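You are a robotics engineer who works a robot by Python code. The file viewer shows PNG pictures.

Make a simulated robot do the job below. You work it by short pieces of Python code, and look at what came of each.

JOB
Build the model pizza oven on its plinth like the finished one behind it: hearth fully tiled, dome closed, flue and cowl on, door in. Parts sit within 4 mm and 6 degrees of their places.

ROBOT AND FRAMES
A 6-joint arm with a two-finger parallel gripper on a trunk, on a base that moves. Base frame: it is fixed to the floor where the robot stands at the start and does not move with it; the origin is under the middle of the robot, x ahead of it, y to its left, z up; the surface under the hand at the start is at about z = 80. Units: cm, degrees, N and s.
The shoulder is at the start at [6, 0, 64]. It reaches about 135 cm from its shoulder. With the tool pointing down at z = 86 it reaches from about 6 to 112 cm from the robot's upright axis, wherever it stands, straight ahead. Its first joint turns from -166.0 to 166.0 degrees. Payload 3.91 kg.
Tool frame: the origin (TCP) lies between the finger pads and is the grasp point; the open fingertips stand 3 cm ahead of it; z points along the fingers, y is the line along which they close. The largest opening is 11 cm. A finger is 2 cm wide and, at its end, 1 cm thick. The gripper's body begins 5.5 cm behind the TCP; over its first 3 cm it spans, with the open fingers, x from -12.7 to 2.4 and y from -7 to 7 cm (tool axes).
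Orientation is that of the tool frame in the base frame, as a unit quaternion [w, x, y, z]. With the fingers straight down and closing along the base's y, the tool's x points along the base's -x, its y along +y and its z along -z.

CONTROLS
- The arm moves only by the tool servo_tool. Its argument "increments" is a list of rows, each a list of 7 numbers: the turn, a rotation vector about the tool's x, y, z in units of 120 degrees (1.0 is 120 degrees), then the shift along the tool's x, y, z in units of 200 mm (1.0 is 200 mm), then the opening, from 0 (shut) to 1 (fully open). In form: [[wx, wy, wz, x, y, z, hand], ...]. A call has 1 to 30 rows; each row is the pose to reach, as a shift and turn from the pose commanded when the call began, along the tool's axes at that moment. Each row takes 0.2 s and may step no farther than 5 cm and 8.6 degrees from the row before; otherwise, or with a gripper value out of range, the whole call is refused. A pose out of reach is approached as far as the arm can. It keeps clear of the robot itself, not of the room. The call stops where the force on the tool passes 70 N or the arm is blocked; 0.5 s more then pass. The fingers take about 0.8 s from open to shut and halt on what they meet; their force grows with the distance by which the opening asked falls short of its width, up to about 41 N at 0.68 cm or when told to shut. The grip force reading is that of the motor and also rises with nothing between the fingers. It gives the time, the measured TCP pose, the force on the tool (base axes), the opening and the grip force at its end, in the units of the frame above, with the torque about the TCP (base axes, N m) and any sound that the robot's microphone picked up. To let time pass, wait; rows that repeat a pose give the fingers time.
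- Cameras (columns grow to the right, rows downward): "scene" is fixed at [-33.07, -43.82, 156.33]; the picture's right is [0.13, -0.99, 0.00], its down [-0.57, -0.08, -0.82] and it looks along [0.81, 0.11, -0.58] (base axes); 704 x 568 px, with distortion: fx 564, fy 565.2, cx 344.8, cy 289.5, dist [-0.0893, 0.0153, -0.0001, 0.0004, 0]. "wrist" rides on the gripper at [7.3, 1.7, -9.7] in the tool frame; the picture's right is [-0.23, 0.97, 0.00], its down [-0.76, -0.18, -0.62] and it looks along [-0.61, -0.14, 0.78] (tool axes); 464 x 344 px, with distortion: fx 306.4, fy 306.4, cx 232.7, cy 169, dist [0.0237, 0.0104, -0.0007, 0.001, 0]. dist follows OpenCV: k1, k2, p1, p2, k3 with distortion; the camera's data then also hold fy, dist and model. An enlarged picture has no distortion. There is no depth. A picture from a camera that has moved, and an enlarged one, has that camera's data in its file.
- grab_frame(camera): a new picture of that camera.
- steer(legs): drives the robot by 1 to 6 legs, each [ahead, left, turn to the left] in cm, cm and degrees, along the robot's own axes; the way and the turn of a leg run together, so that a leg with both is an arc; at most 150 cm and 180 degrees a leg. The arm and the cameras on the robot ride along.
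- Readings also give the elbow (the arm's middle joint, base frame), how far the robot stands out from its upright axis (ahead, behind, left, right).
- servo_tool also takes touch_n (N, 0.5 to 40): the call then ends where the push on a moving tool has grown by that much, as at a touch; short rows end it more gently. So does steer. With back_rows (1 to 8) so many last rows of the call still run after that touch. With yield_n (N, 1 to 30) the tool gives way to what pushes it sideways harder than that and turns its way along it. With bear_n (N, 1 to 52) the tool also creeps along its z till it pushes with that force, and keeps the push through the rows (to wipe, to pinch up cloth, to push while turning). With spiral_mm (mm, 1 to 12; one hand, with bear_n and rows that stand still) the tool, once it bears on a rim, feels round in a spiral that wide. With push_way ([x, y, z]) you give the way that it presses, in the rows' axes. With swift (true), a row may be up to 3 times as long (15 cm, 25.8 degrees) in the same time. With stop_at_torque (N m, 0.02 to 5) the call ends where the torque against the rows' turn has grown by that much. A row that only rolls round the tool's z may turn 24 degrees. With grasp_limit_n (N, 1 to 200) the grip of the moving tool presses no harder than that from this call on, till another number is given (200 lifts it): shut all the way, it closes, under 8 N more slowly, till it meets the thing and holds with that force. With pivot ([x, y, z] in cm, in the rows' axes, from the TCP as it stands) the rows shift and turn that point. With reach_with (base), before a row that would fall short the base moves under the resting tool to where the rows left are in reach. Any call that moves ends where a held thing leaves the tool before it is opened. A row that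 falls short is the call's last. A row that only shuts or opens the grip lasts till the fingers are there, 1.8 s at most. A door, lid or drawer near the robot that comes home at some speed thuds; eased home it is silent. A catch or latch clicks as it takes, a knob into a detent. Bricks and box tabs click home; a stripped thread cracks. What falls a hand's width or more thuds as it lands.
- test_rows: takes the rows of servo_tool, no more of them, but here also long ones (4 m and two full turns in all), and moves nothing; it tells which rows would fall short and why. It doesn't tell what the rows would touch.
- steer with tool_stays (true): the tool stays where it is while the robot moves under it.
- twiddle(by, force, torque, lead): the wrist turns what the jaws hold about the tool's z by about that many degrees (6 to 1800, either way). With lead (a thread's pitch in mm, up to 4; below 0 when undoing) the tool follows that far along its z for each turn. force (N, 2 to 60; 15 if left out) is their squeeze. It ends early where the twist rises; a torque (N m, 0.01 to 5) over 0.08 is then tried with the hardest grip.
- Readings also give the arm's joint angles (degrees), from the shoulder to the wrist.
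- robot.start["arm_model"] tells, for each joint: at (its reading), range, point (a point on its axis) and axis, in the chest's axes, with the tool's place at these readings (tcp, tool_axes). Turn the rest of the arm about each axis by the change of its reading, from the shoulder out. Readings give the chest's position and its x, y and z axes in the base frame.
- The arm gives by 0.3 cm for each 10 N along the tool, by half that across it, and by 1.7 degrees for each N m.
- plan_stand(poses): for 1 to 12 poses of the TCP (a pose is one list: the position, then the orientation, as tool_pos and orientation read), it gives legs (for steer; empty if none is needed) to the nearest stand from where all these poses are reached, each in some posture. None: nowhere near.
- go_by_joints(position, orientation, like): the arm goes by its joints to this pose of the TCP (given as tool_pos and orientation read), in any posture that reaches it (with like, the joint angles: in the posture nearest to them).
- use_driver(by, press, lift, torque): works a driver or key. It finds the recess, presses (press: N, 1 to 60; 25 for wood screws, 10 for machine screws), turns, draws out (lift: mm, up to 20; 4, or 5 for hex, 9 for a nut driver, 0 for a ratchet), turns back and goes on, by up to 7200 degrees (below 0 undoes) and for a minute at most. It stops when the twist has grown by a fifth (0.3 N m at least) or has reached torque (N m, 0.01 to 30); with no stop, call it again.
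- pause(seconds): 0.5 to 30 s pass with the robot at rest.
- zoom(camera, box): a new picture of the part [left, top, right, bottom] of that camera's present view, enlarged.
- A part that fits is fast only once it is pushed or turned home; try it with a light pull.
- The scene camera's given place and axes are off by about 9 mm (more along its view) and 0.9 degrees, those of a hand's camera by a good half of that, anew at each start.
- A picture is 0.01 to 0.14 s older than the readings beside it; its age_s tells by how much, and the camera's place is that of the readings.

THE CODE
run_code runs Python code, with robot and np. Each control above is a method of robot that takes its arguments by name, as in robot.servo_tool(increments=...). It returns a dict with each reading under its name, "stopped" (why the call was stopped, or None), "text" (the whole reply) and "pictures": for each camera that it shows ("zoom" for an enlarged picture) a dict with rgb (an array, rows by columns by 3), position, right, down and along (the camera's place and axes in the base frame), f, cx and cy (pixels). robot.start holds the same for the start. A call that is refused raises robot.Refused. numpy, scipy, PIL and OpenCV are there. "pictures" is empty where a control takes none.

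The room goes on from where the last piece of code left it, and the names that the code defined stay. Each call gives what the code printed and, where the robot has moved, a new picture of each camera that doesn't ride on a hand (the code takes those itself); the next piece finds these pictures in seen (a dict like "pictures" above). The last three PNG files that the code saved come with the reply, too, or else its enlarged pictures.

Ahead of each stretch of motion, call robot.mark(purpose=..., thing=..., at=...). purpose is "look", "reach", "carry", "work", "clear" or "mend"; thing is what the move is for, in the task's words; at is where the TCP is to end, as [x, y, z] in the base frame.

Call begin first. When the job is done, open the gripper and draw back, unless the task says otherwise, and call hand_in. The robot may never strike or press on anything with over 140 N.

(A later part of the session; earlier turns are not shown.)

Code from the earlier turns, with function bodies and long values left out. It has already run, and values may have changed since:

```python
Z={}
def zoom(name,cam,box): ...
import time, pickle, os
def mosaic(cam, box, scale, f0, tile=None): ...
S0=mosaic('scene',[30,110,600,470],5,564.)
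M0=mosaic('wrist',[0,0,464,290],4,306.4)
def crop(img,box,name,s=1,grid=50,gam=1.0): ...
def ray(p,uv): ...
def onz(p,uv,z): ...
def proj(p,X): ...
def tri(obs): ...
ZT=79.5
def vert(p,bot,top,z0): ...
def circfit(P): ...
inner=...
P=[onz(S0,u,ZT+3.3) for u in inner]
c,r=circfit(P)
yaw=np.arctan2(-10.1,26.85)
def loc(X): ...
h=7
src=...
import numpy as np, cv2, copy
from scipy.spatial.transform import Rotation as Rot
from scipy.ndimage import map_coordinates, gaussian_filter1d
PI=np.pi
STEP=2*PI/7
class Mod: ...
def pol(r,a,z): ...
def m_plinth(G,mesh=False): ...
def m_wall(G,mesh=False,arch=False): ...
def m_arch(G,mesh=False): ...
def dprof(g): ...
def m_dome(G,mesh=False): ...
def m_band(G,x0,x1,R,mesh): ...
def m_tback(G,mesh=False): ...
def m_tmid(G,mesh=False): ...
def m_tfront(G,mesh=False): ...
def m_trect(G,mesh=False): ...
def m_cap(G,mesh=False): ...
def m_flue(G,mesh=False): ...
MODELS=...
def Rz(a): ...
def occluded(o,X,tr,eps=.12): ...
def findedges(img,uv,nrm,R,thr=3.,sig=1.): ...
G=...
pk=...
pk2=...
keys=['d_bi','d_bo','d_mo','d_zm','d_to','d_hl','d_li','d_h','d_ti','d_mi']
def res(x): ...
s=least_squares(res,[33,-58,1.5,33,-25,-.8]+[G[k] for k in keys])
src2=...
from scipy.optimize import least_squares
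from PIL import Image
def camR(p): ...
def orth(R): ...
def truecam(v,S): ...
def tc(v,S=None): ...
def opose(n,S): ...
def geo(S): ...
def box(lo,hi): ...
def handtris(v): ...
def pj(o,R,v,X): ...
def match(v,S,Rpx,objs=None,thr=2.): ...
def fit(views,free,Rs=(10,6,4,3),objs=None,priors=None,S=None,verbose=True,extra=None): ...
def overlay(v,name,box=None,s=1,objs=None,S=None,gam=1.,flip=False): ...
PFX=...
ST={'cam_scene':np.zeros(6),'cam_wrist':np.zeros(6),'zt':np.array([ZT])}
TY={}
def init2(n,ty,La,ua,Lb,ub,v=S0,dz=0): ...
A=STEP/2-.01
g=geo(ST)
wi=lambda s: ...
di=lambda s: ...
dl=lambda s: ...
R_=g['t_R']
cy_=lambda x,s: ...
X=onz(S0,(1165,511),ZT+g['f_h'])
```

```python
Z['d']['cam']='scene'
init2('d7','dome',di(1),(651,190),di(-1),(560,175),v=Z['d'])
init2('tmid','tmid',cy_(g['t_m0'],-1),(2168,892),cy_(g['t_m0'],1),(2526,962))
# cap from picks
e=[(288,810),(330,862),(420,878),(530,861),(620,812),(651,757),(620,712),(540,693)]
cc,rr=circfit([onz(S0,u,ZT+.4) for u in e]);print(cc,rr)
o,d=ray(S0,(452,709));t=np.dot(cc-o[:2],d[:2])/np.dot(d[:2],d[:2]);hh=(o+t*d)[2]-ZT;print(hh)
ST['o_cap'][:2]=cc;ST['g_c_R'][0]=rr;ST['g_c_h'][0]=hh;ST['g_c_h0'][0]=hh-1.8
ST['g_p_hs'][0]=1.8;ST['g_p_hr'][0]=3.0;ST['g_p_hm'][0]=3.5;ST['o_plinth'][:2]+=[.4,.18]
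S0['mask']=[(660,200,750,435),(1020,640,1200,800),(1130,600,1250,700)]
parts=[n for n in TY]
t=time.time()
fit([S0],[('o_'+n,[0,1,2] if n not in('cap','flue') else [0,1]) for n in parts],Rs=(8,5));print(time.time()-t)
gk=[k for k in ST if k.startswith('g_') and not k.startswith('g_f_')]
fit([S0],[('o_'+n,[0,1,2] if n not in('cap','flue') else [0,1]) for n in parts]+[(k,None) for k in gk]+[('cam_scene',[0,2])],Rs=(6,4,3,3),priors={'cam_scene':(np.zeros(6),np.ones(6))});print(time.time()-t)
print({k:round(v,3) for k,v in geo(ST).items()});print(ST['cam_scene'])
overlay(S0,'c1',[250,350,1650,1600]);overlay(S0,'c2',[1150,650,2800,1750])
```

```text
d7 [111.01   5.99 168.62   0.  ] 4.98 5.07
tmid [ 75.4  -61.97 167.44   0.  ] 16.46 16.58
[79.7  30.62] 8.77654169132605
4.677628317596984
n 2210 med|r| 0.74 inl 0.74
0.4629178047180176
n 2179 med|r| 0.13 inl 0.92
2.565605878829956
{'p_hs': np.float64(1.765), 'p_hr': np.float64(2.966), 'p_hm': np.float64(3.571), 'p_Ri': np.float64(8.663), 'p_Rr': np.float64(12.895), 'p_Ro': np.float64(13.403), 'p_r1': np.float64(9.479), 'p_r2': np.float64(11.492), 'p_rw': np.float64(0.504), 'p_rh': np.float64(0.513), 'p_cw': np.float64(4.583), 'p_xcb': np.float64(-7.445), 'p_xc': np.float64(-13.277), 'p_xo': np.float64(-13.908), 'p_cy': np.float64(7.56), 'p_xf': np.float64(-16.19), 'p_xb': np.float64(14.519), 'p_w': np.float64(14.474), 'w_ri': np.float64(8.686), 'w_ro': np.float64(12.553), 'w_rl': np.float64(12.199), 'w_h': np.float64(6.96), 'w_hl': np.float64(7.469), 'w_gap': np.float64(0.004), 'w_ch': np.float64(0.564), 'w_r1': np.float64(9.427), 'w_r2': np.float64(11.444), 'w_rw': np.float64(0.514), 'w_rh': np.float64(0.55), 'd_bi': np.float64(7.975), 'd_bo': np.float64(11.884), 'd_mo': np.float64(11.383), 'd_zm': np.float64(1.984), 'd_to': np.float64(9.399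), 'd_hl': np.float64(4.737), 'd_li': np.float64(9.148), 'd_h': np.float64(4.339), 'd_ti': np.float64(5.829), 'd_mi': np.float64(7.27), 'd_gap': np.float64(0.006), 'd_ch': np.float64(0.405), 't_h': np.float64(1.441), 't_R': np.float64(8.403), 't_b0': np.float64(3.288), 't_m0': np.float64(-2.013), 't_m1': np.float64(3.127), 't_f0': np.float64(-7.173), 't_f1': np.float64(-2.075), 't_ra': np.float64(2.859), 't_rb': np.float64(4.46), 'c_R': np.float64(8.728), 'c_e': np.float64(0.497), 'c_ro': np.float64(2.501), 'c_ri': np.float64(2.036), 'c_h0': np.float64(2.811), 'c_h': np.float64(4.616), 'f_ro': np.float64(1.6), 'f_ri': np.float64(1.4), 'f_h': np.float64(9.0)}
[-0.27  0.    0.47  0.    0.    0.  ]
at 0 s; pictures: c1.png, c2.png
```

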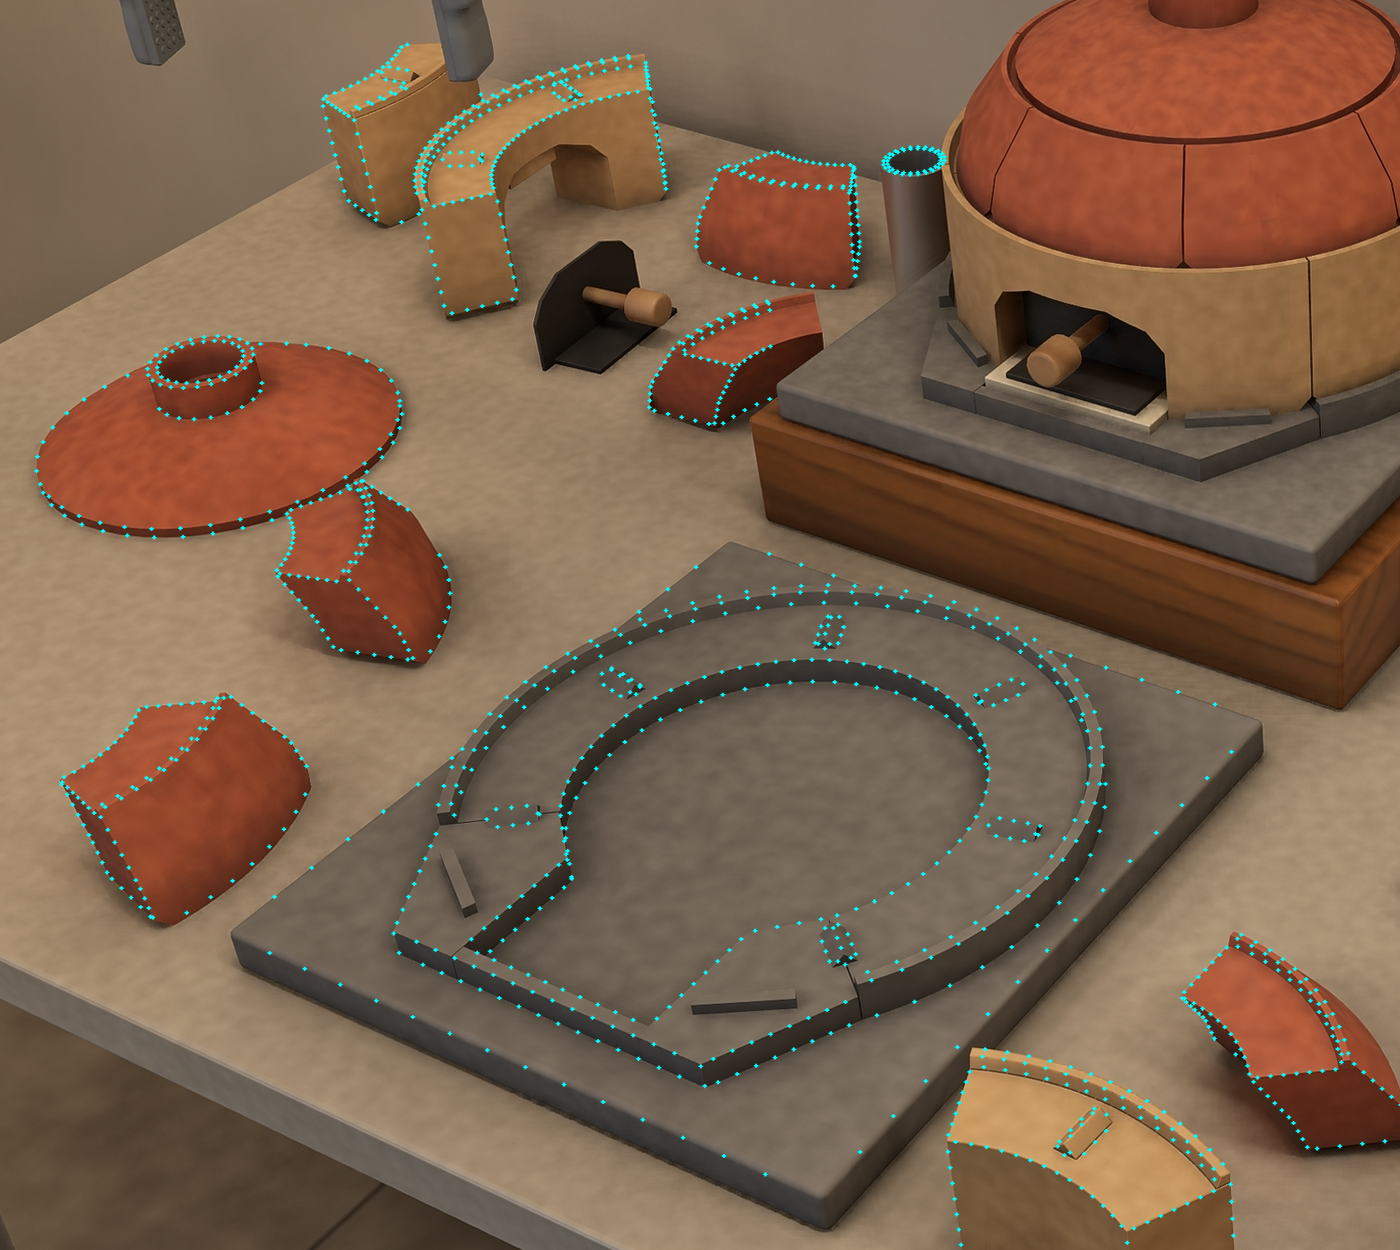

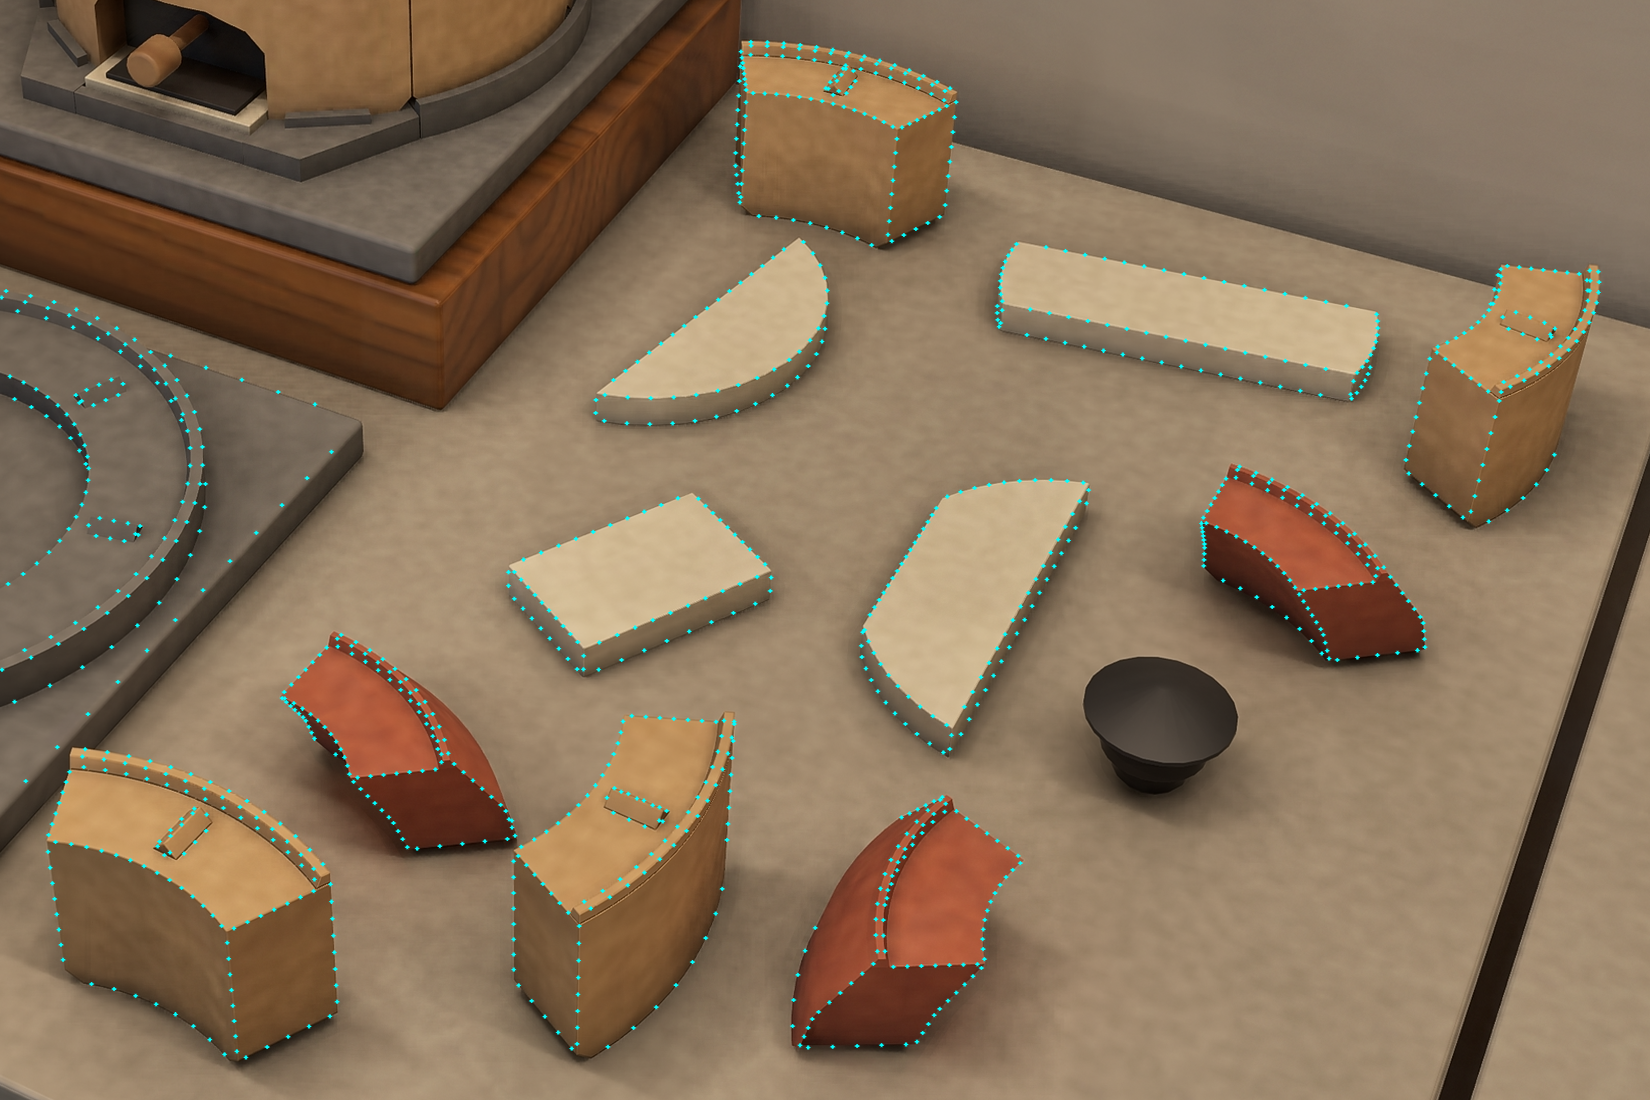

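```python
def G_(): return {k:round(float(v),3) for k,v in geo(ST).items()}
def q2R(q): return Rot.from_quat([q[1],q[2],q[3],q[0]]).as_matrix()
def toolof(r): return (np.array(r['tool_pos'],float),q2R(r['orientation']),r['width'])
M0['tool']=toolof(robot.start)
def W_(n,L): t,R=opose(n,ST);return R@np.array(L)+t
g=geo(ST);A=STEP/2-g['d_gap']
pts=[(W_('d5',pol(g['d_ti'],-A,g['d_h'])),(1304,131)),(W_('d5',pol(g['d_ti'],A,g['d_h'])),(1362,264)),(W_('d6',pol(g['d_ti'],A,g['d_h'])),(968,696)),(W_('d6',pol(g['d_ti'],-A,g['d_h'])),(916,772)),
(W_('arch',pol(g['w_ri'],STEP-.004,g['w_h'])),(1394,862)),(W_('plinth',(g['p_xb'],g['p_w'],g['p_hs'])),(833,449)),(W_('plinth',(g['p_xb'],-g['p_w'],g['p_hs'])),(53,357))]
X=np.array([p for p,_ in pts]);U=np.array([u for _,u in pts])
def res(x):
    ST['cam_wrist'][:]=x;return (proj(tc(M0),X)-U).ravel()
s=least_squares(res,np.zeros(6));print(s.x,s.fun)
ST['g_p_Rr'][0]=12.8;ST['g_p_Ro'][0]=13.25;ST['g_p_hm'][0]=3.45
fit([M0],[('cam_wrist',None)],Rs=(6,4,3),objs=['d5','d6','arch','cap','d7','plinth']);print(ST['cam_wrist'])
overlay(M0,'c1',[0,0,1832,1158]);overlay(S0,'c2',[620,880,1400,1460],s=2,objs=['plinth'],gam=.7)
```

```text
[ 0.55 -0.47  0.45 -1.27  0.4   0.98] [ 1.44 -2.05  2.   -1.15 -0.3  -0.48 -2.27  0.43 -3.16  0.14 -0.91  2.29  1.68  1.5 ]
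n 456 med|r| 0.43 inl 0.8
[ 0.08 -0.67  0.35 -1.04 -0.    1.03]
at 0 s; pictures: c1.png, c2.png
```

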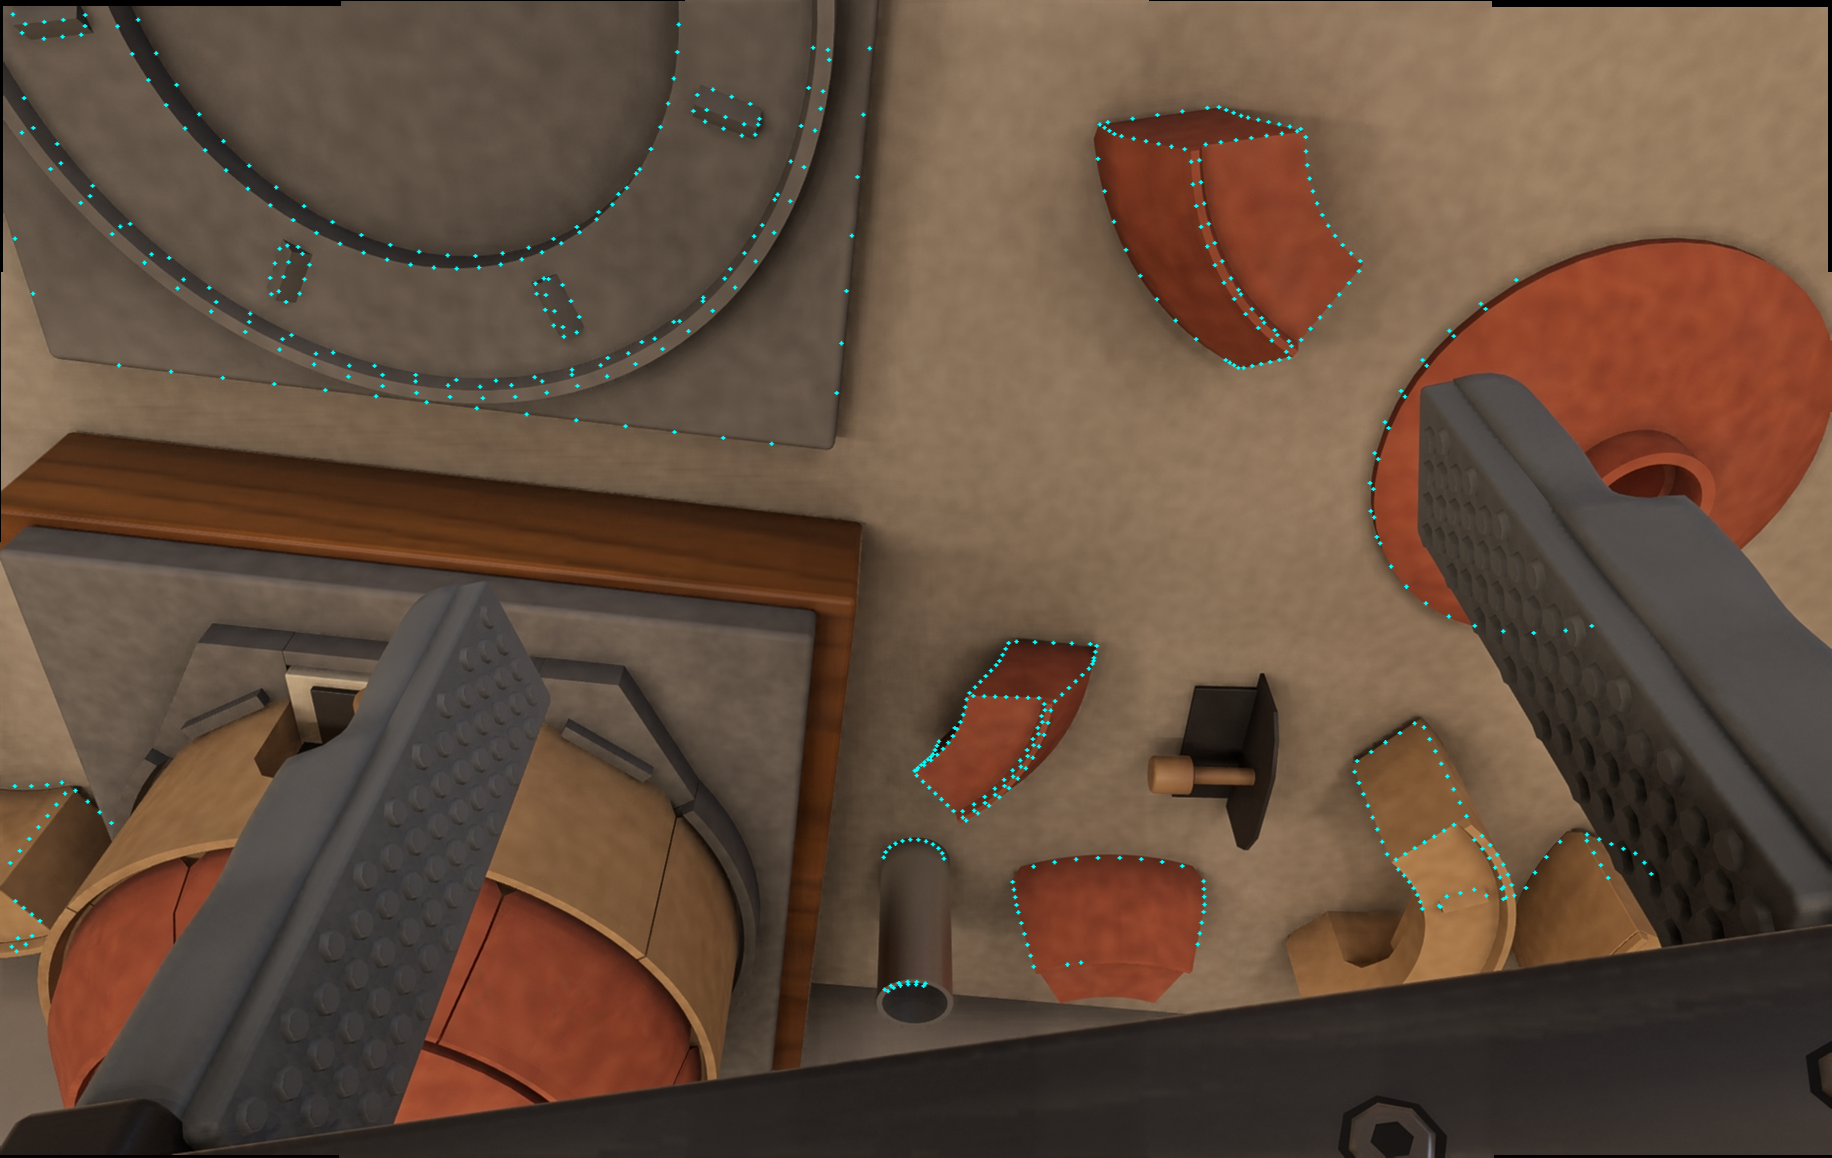

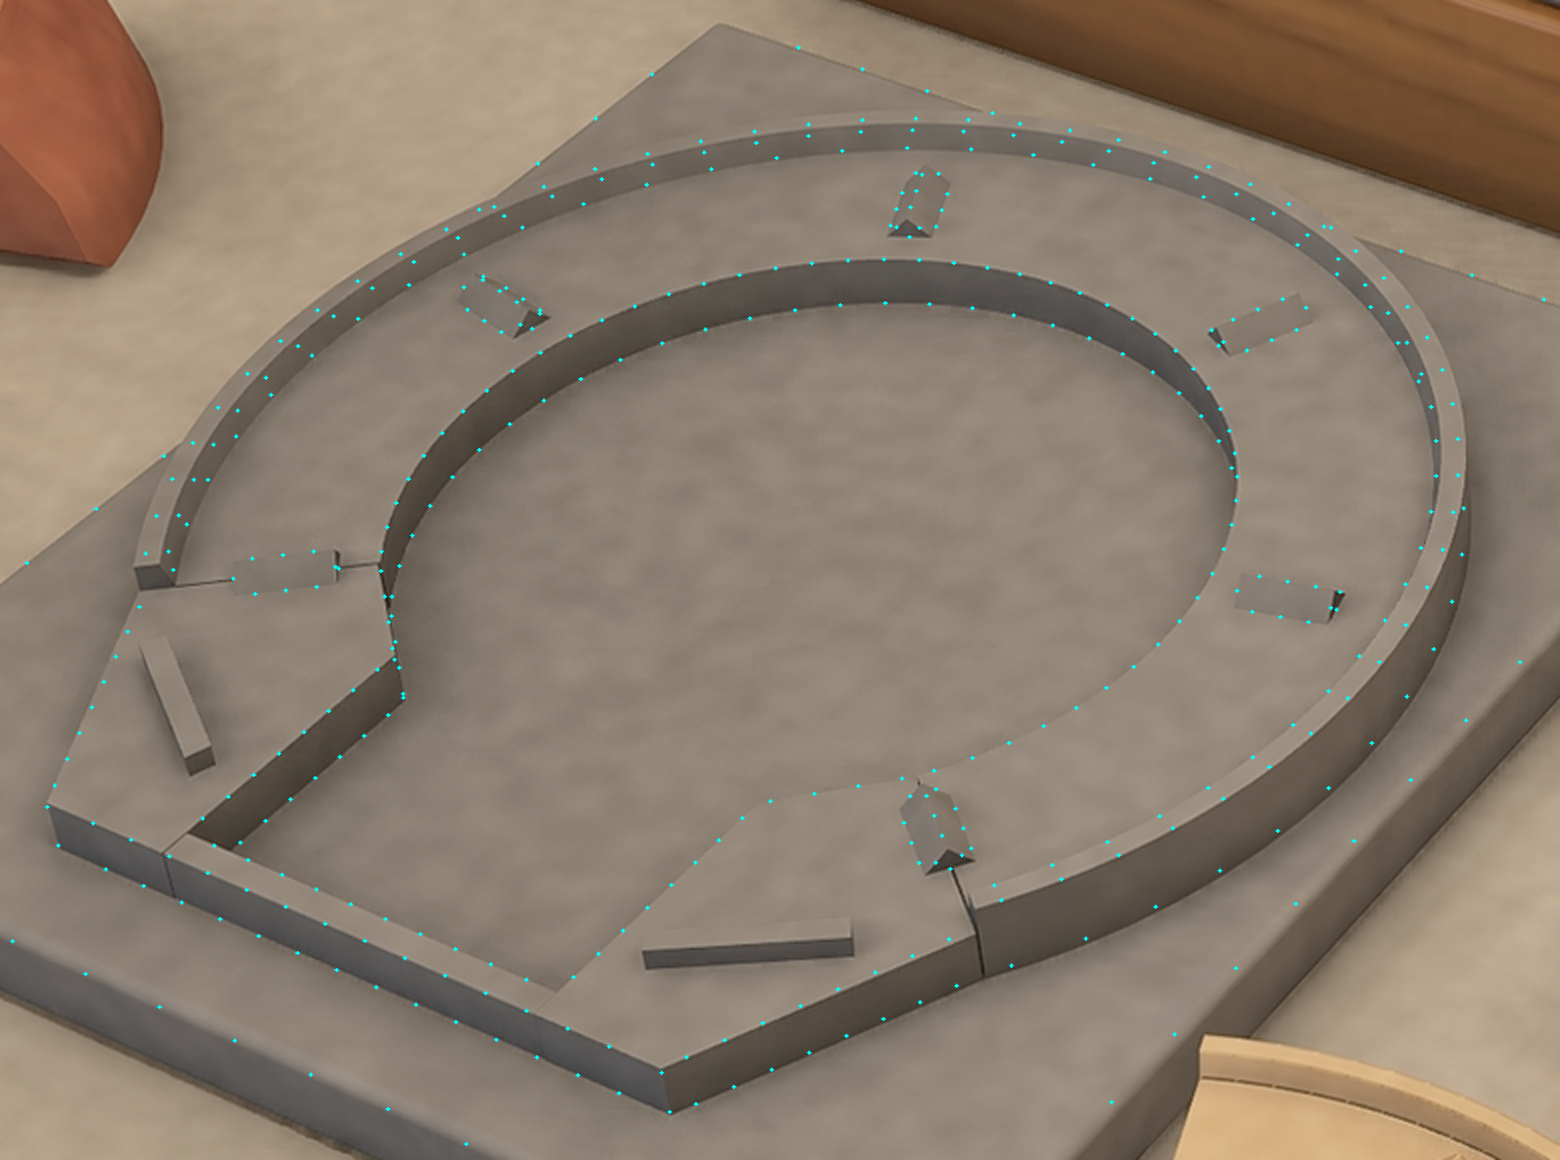

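```python
ST['g_p_Rr'][0]=12.895;ST['g_p_Ro'][0]=13.403;ST['g_p_hm'][0]=3.571
M0['mask']=[(0,900,700,1158),(75,770,300,1000)]
PRI={'cam_scene':(np.zeros(6),np.array([.55,.55,.55,.45,.45,.8])),'cam_wrist':(np.zeros(6),np.array([.3,.3,.3,.27,.27,.4])),'zt':(np.array([80.]),np.array([1.]))}
def ofree(ns): return [('o_'+n,[0,1,2] if TY[n] not in('cap','flue','cowl') else [0,1]) for n in ns]
gk=[k for k in ST if k.startswith('g_')]
for it in range(2):
    fit([S0,M0],ofree(parts)+[(k,None) for k in gk]+[('cam_scene',None),('cam_wrist',None),('zt',None)],Rs=(8,5,3,3),priors=PRI)
print(G_());print(ST['cam_scene'],ST['cam_wrist'],ST['zt']);print(fit.sd[-13:])
for n in parts: print(n,ST['o_'+n])
overlay(M0,'c1',[0,0,1832,1158])
print(robot.start['text'])
```

```text
n 2675 med|r| 0.12 inl 0.92
n 2676 med|r| 0.11 inl 0.93
{'p_hs': 2.003, 'p_hr': 3.208, 'p_hm': 3.816, 'p_Ri': 8.678, 'p_Rr': 12.92, 'p_Ro': 13.431, 'p_r1': 9.495, 'p_r2': 11.51, 'p_rw': 0.506, 'p_rh': 0.515, 'p_cw': 4.592, 'p_xcb': -7.458, 'p_xc': -13.305, 'p_xo': -13.938, 'p_cy': 7.574, 'p_xf': -16.231, 'p_xb': 14.564, 'p_w': 14.578, 'w_ri': 8.716, 'w_ro': 12.602, 'w_rl': 12.247, 'w_h': 7.012, 'w_hl': 7.522, 'w_gap': 0.003, 'w_ch': 0.586, 'w_r1': 9.455, 'w_r2': 11.486, 'w_rw': 0.519, 'w_rh': 0.573, 'd_bi': 7.973, 'd_bo': 11.862, 'd_mo': 11.318, 'd_zm': 2.18, 'd_to': 9.331, 'd_hl': 4.924, 'd_li': 9.078, 'd_h': 4.522, 'd_ti': 5.749, 'd_mi': 7.185, 'd_gap': 0.001, 'd_ch': 0.584, 't_h': 1.448, 't_R': 8.444, 't_b0': 3.302, 't_m0': -2.018, 't_m1': 3.149, 't_f0': -7.195, 't_f1': -2.071, 't_ra': 2.874, 't_rb': 4.484, 'c_R': 8.77, 'c_e': 0.487, 'c_ro': 2.514, 'c_ri': 2.047, 'c_h0': 2.805, 'c_h': 4.626, 'f_ro': 1.523, 'f_ri': 1.522, 'f_h': 9.23}
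[-0.27 -0.51  0.08 -0.25 -0.46 -0.26] [ 0.21 -0.02 -0.02 -0.11 -0.11  0.17] [79.63]
[0.05 0.17 0.12 0.35 0.27 0.5  0.12 0.15 0.17 0.25 0.24 0.34 0.35]
plinth [ 52.14  -6.   -20.6    0.  ]
w1 [ 21.78 -19.57 -24.46   0.  ]
w2 [  38.74  -29.35 -113.75    0.  ]
w3 [ 72.65 -40.86 -18.1    0.  ]
w4 [  71.91  -64.11 -119.53    0.  ]
w5 [ 108.99   43.69 -102.56    0.  ]
arch [98.83 15.29 73.84  0.  ]
d1 [ 35.58 -22.96 -48.87   0.  ]
d2 [ 32.49 -56.54  74.35   0.  ]
d3 [ 50.02 -57.31 -47.7    0.  ]
d4 [  50.69   27.08 -100.41    0.  ]
d5 [ 62.77  26.08 -69.69   0.  ]
d6 [80.62 -0.03 49.27  0.  ]
d7 [109.67   7.34 167.36   0.  ]
tback [  72.81  -35.79 -122.02    0.  ]
tmid [ 74.88 -60.53 167.49   0.  ]
tfront [  52.6   -54.78 -110.18    0.  ]
trect [ 53.2  -37.44  38.4    0.  ]
cap [78.98 32.3   0.    0.  ]
flue [96.03 -0.2   0.    0.  ]
clock: 0.0
tool_pos: [56.53, 9.58, 114.95]
orientation: [0.0, 0.0, 1.0, 0.0]
force: [0.9, 0.6, 0.1]
torque: [-0.01, 0.01, -0.01]
width: 10.99
gripper_force: 0.2
joint angles: [-10.7, -6.9, 0.0, 88.9, 0.0, 97.8, 10.7]
elbow: [3.39, -0.6, 123.26]
robot x, y, heading: [0.2, -0.01, 0.2]
stands out: [69.6, 30.5, 30.5, 30.5]
chest position: [6.19, 0.04, 63.88]
chest axes: [[1.0, 0.0, -0.0024], [0.0, 1.0, -0.0003], [0.0024, 0.0003, 1.0]]
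at 0 s; pictures: c1.png
```

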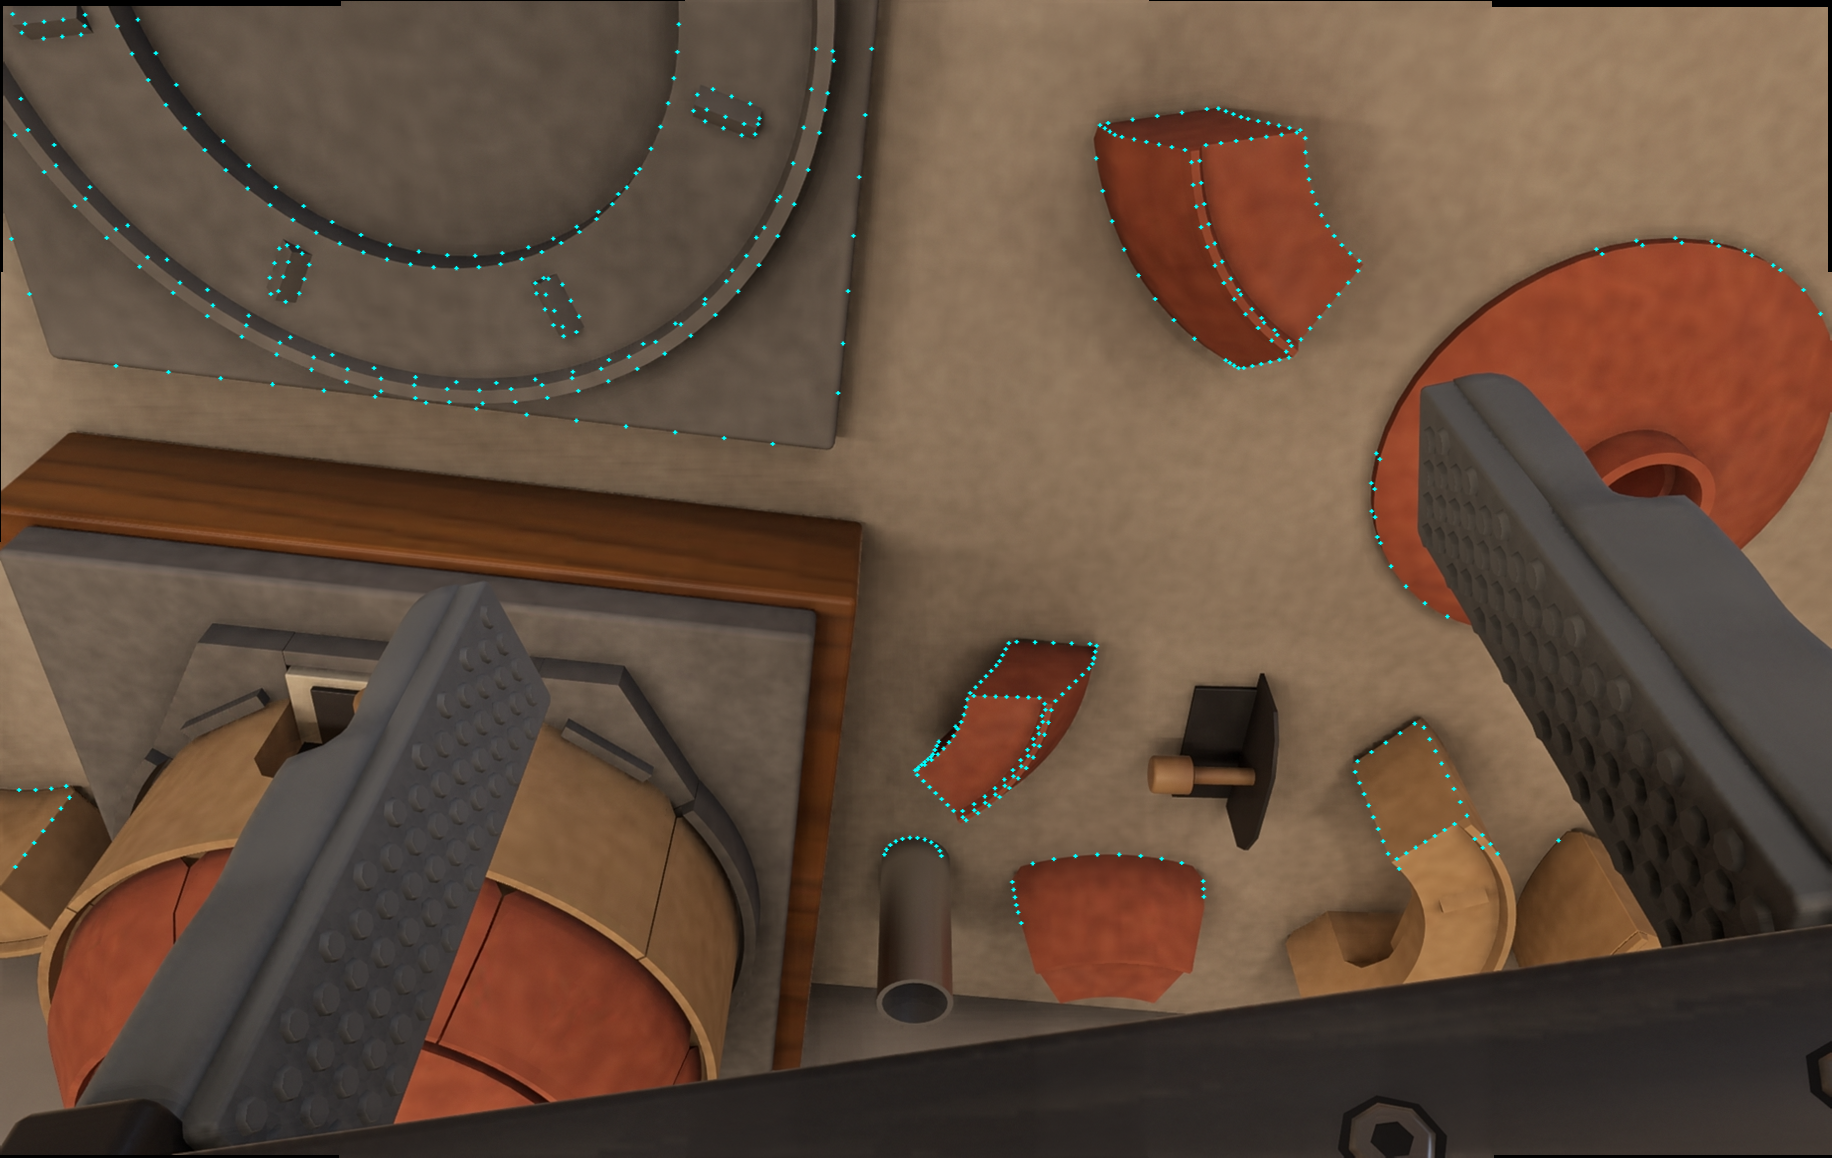

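```python
crop(S0['rgb'],[730,470,960,740],'c1',4,25,gam=.55)
crop(M0['rgb'],[1120,650,1320,870],'c2',4,25,gam=.55)
crop(S0['rgb'],[1160,600,1480,840],'c3',4,25,gam=.55)
```

```text
at 0 s; pictures: c1.png, c2.png, c3.png
```

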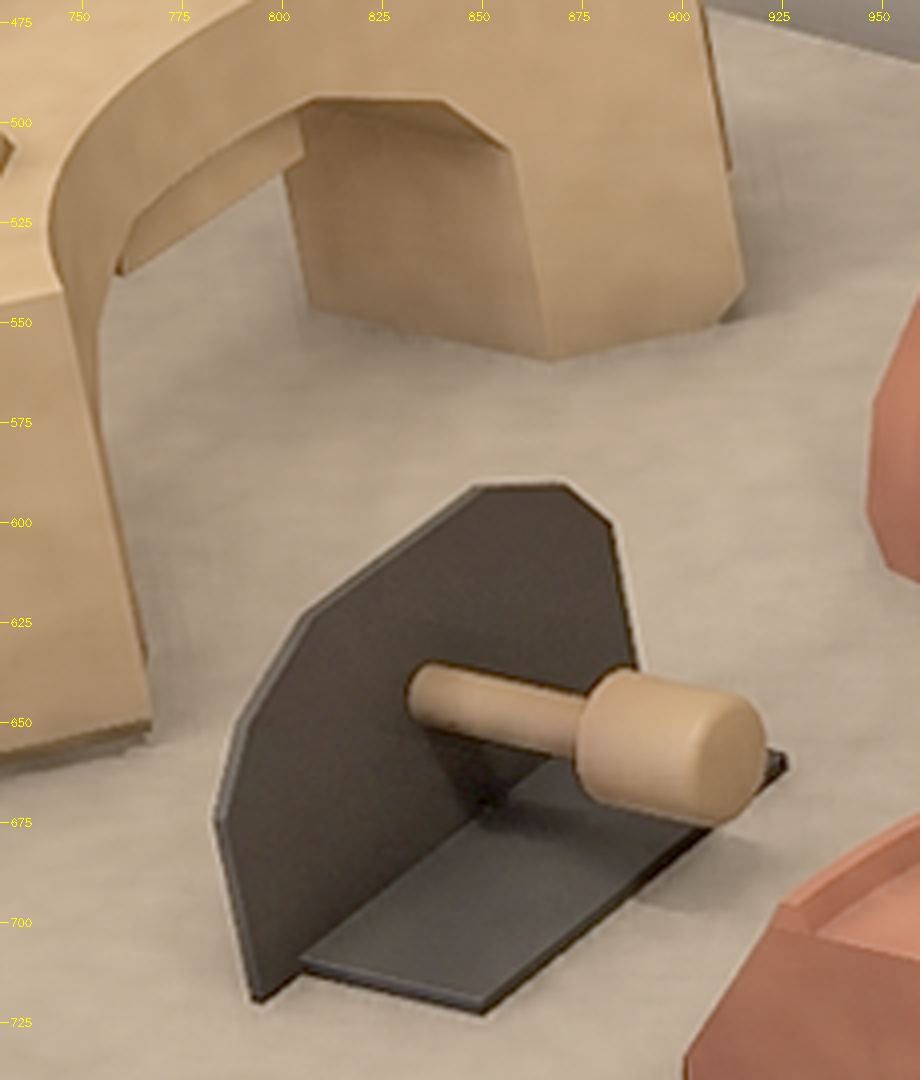

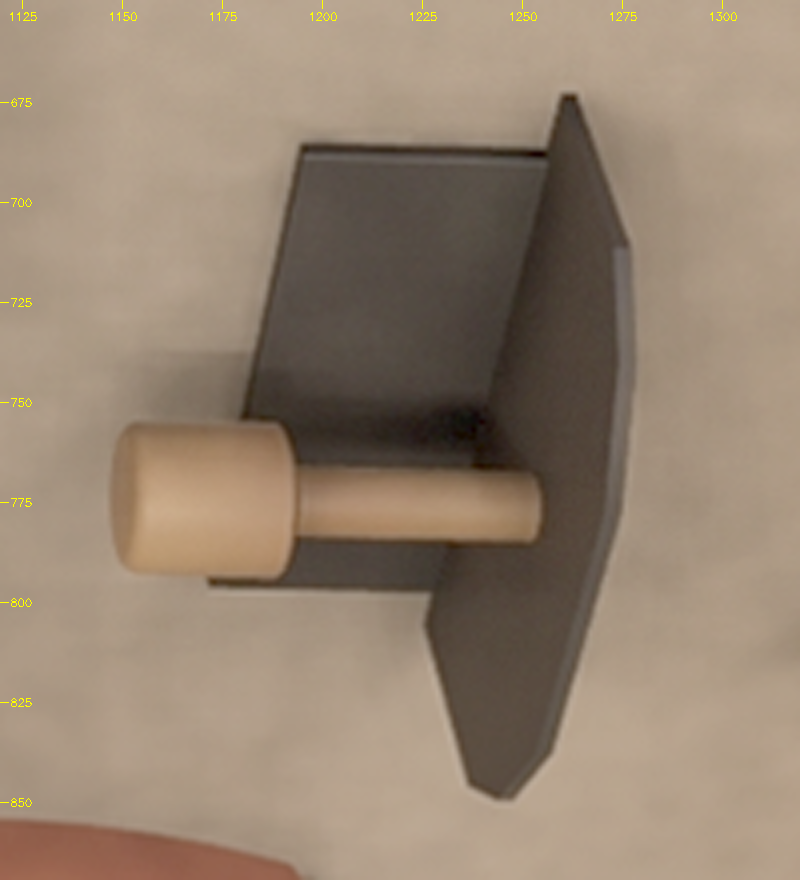

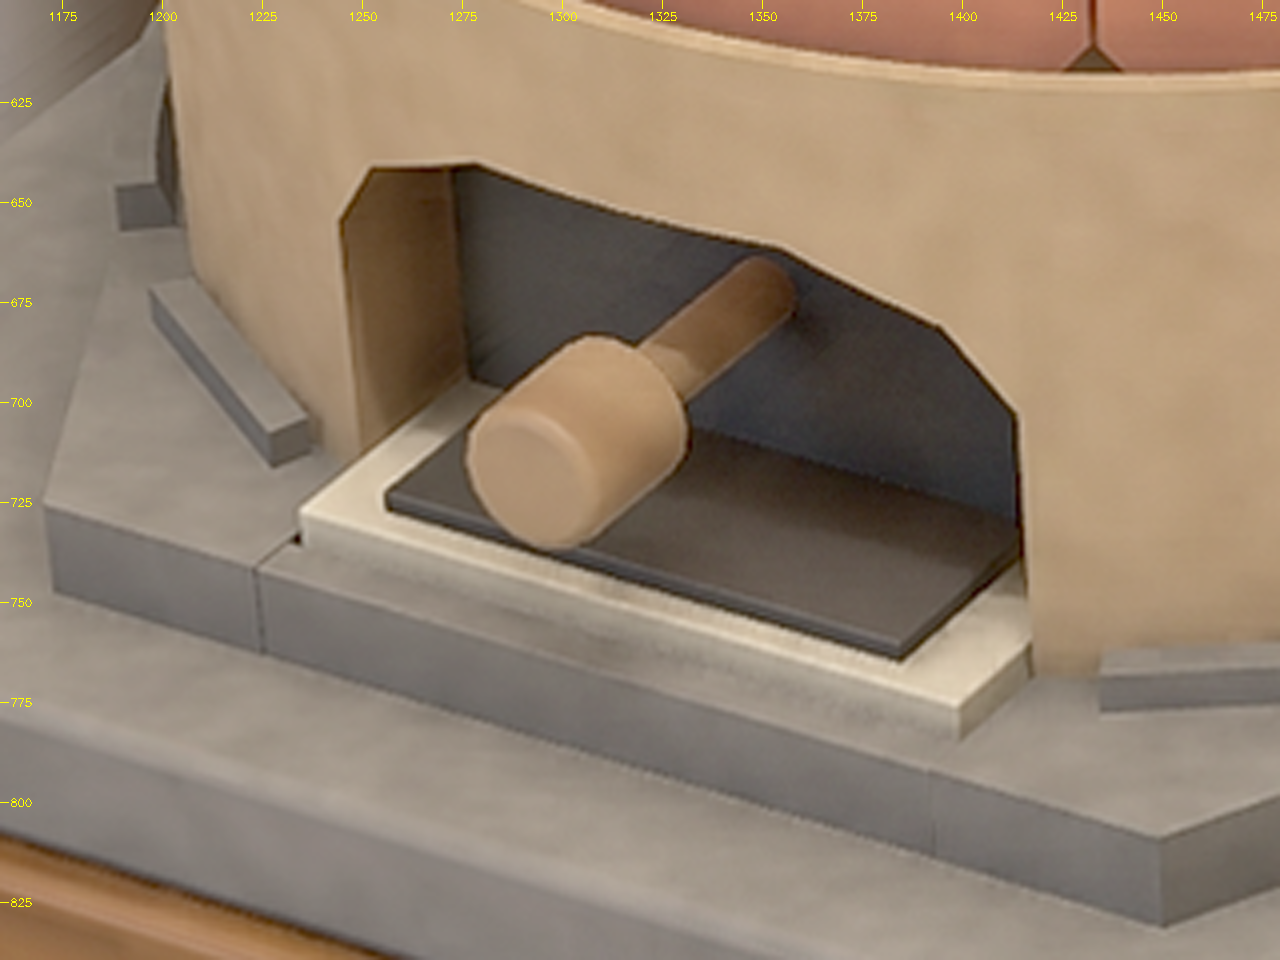

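```python
def uncrop(p,l,t,s): return ((p[0]+.5)/s+l-.5,(p[1]+.5)/s+t-.5)
names=['o_pw','o_h1','o_y2','o_h2','o_y3','o_h3','o_fw','o_fl','o_ft','o_kz','o_k0','o_k1']
x0=[4.4,3,3.6,4.2,2,5,3.7,3,.25,3,3.2,5.2]
def dpts(v):
    pw,h1,y2,h2,y3,h3,fw,fl,ft,kz,k0,k1=v
    return dict(bn=(0,pw,0),sn=(0,pw,h1),mn=(0,y2,h2),tn=(0,y3,h3),tf=(0,-y3,h3),mf=(0,-y2,h2),sf=(0,-pw,h1),bf=(0,-pw,0),fnt=(-fl,fw,ft),fnb=(-fl,fw,0),fft=(-fl,-fw,ft),fbn=(0,fw,ft),kf=(-k1,0,kz),kb=(-k0,0,kz),rod=(0,0,kz))
ps={k:uncrop(v,730,470,4) for k,v in dict(bn=(262,1002),sn=(225,822),mn=(250,722),tn=(312,615),tf=(485,490),mf=(568,486),sf=(612,523),fnt=(483,1000),fnb=(483,1015),fft=(786,756),fbn=(300,958),kf=(728,757),rod=(425,695)).items()}
pm={k:uncrop(v,1120,650,4) for k,v in dict(bn=(562,95),sn=(613,248),mn=(617,365),tn=(607,505),tf=(545,748),mf=(505,798),sf=(468,785),bf=(425,625),fnb=(302,145),fnt=(301,153),fft=(208,588),fbn=(548,158),kf=(127,498),kb=(285,500),rod=(535,508)).items()}
def res(x):
    D=dpts(x[3:]);r=[]
    for v,P_ in((tc(S0),ps),(tc(M0),pm)):
        for k,uv in P_.items(): r+=list(proj(v,Rz(np.radians(x[2]))@D[k]+[x[0],x[1],ST['zt'][0]])[0]-uv)
    return r
s=least_squares(res,[91,15,75]+x0);print(s.x[:3],dict(zip(names,s.x[3:].round(2))),np.std(s.fun))
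doorx=s.x.copy()
# finished model: plinth pose
g=geo(ST)
pk=[((g['p_xo'],g['p_cy'],g['p_hr']),uncrop((45,505),1160,600,4)),((g['p_xo'],-g['p_cy'],g['p_hr']),uncrop((1160,838),1160,600,4)),((g['p_xo'],-g['p_cy'],g['p_hs']),uncrop((1160,927),1160,600,4)),(pol(g['p_Ro'],-2.5*STEP,g['p_hs']),(1571,787)),(pol(g['p_Ro'],2.5*STEP,g['p_hm']),uncrop((115,187),1160,600,4))]
pk2=[((g['p_xo'],g['p_cy'],g['p_hs']),(623,666)),((g['p_xo'],-g['p_cy'],g['p_hs']),(212,624)),((g['p_xo'],-g['p_cy'],g['p_hr']),(199,642))]
TY['mp']='plinth';ST['o_mp']=np.array([84,-18,-20.6,5.])
def res(x):
    ST['o_mp'][:]=x;return np.concatenate([proj(tc(S0),W_('mp',L))[0]-uv for L,uv in pk]+[proj(tc(M0),W_('mp',L))[0]-uv for L,uv in pk2])
s=least_squares(res,ST['o_mp'].copy());print(s.x,s.fun)
def mloc(uv,z,v=S0):
    t,R=opose('mp',ST);return R.T@(onz(tc(v),uv,t[2]+z)-t)
for h in(3.5,3.6,3.7):
    print(h,'tile',mloc(uncrop((300,512),1160,600,4),h),mloc(uncrop((960,708),1160,600,4),h),mloc((287,670),h,M0),'foot',mloc(uncrop((385,495),1160,600,4),h+.25),mloc(uncrop((902,645),1160,600,4),h+.25),mloc((311,688),h+.25,M0),'plate',mloc(uncrop((470,378),1160,600,4),h))
```

```text
[91.75 17.39 75.41] {'o_pw': np.float64(4.33), 'o_h1': np.float64(2.77), 'o_y2': np.float64(3.49), 'o_h2': np.float64(3.79), 'o_y3': np.float64(1.92), 'o_h3': np.float64(4.51), 'o_fw': np.float64(3.51), 'o_fl': np.float64(2.93), 'o_ft': np.float64(0.2), 'o_kz': np.float64(2.4), 'o_k0': np.float64(2.94), 'o_k1': np.float64(4.8)} 0.5668734526338849
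[ 85.28 -18.43 -20.54   6.05] [-0.11 -0.49  0.15 -0.5   1.36 -0.02 -1.22  1.31  0.17 -0.01  1.14 -0.33  0.63 -0.54 -1.4   0.96]
3.5 tile [-13.1    4.54   3.5 ] [-13.12  -4.45   3.5 ] [-13.32  -4.42   3.5 ] foot [-12.66   3.63   3.75] [-12.63  -3.39   3.75] [-12.78  -3.56   3.75] plate [-9.68  4.51  3.5 ]
3.6 tile [-13.23   4.43   3.6 ] [-13.25  -4.54   3.6 ] [-13.41  -4.36   3.6 ] foot [-12.8    3.53   3.85] [-12.76  -3.48   3.85] [-12.87  -3.5    3.85] plate [-9.82  4.41  3.6 ]
3.7 tile [-13.36   4.33   3.7 ] [-13.38  -4.63   3.7 ] [-13.5   -4.31   3.7 ] foot [-12.93   3.43   3.95] [-12.9   -3.57   3.95] [-12.96  -3.45   3.95] plate [-9.95  4.31  3.7 ]
at 0 s; pictures: none, as the robot has not moved
```

```python
zoom('g','scene',[40,10,260,190])
q=tc(S0);zt=ST['zt'][0]
def ploc(X): t,R=opose('plinth',ST);return R.T@(np.array(X)-t)
for k,uv in [('back',(2103,792)),('back',(2832,988)),('back',(906,471)),('back',(735,428)),('front',(200,1290)),('front',(1200,1753)),('left',(60,800)),('left',(585,512)),('right',(2572,1799)),('woodfl',(1017,869)),('woodfr',(1591,1060))]:
    print(k,onz(q,uv,zt),ploc(onz(q,uv,zt)))
print('backM',ploc(onz(tc(M0),(810,983),zt)),ploc(onz(tc(M0),(1180,1013),zt)))
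print('wood br',ploc(onz(q,(1890,634),zt+6.0)),'model',ploc(opose('mp',ST)[0]))
o,d=ray(q,(1441,93));cc=ST['o_mp'][:2];t=np.dot(cc-o[:2],d[:2])/np.dot(d[:2],d[:2]);print('cowl tip',o+t*d-[0,0,zt+6.05])
zoom('h','scene',[480,250,704,430])
zoom('i','scene',[0,380,300,568])
```

```text
g (570, 704, 3) {'position': array([-33.07, -43.82, 156.33]), 'right': array([ 0.13, -0.99,  0.  ]), 'down': array([-0.57, -0.08, -0.82]), 'along': array([ 0.81,  0.11, -0.58]), 'f': 1663.3, 'cx': 949.7, 'cy': 863.7, 'age_s': 0.032}
back [ 89.27 -50.03  79.63] [ 50.25 -28.15   0.  ]
back [ 76.8  -83.06  79.63] [ 50.19 -63.46   0.  ]
back [116.7   22.86  79.63] [50.28 49.72  0.  ]
back [121.21  35.73  79.63] [49.97 63.36  0.  ]
front [42.17 25.64 79.63] [-20.46  26.11   0.  ]
front [ 25.3  -20.25  79.63] [-20.11 -22.79   0.  ]
left [75.33 52.73 79.63] [ 1.05 63.13  0.  ]
left [109.01  40.11  79.63] [37.01 63.17  0.  ]
right [ 29.46 -65.51  79.63] [ -0.29 -63.69   0.  ]
woodfl [75.53  2.43 79.63] [18.93 16.11  0.  ]
woodfr [ 64.21 -27.62  79.63] [ 18.91 -16.     0.  ]
backM [50.4  16.29  0.  ] [50.3  38.45  0.  ]
wood br [ 50.15 -16.11   6.  ] model [35.4   0.02  6.05]
cowl tip [ 85.28 -18.42  29.84]
h (570, 704, 3) {'position': array([-33.07, -43.82, 156.33]), 'right': array([ 0.13, -0.99,  0.  ]), 'down': array([-0.57, -0.08, -0.82]), 'along': array([ 0.81,  0.11, -0.58]), 'f': 1664.6, 'cx': -401.1, 'cy': 129.3, 'age_s': 0.032}
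i (570, 704, 3) {'position': array([-33.07, -43.82, 156.33]), 'right': array([ 0.13, -0.99,  0.  ]), 'down': array([-0.57, -0.08, -0.82]), 'along': array([ 0.81,  0.11, -0.58]), 'f': 1240.5, 'cx': 802.8, 'cy': -109.9, 'age_s': 0.032}
at 0 s; pictures: g.png, h.png, i.png
```

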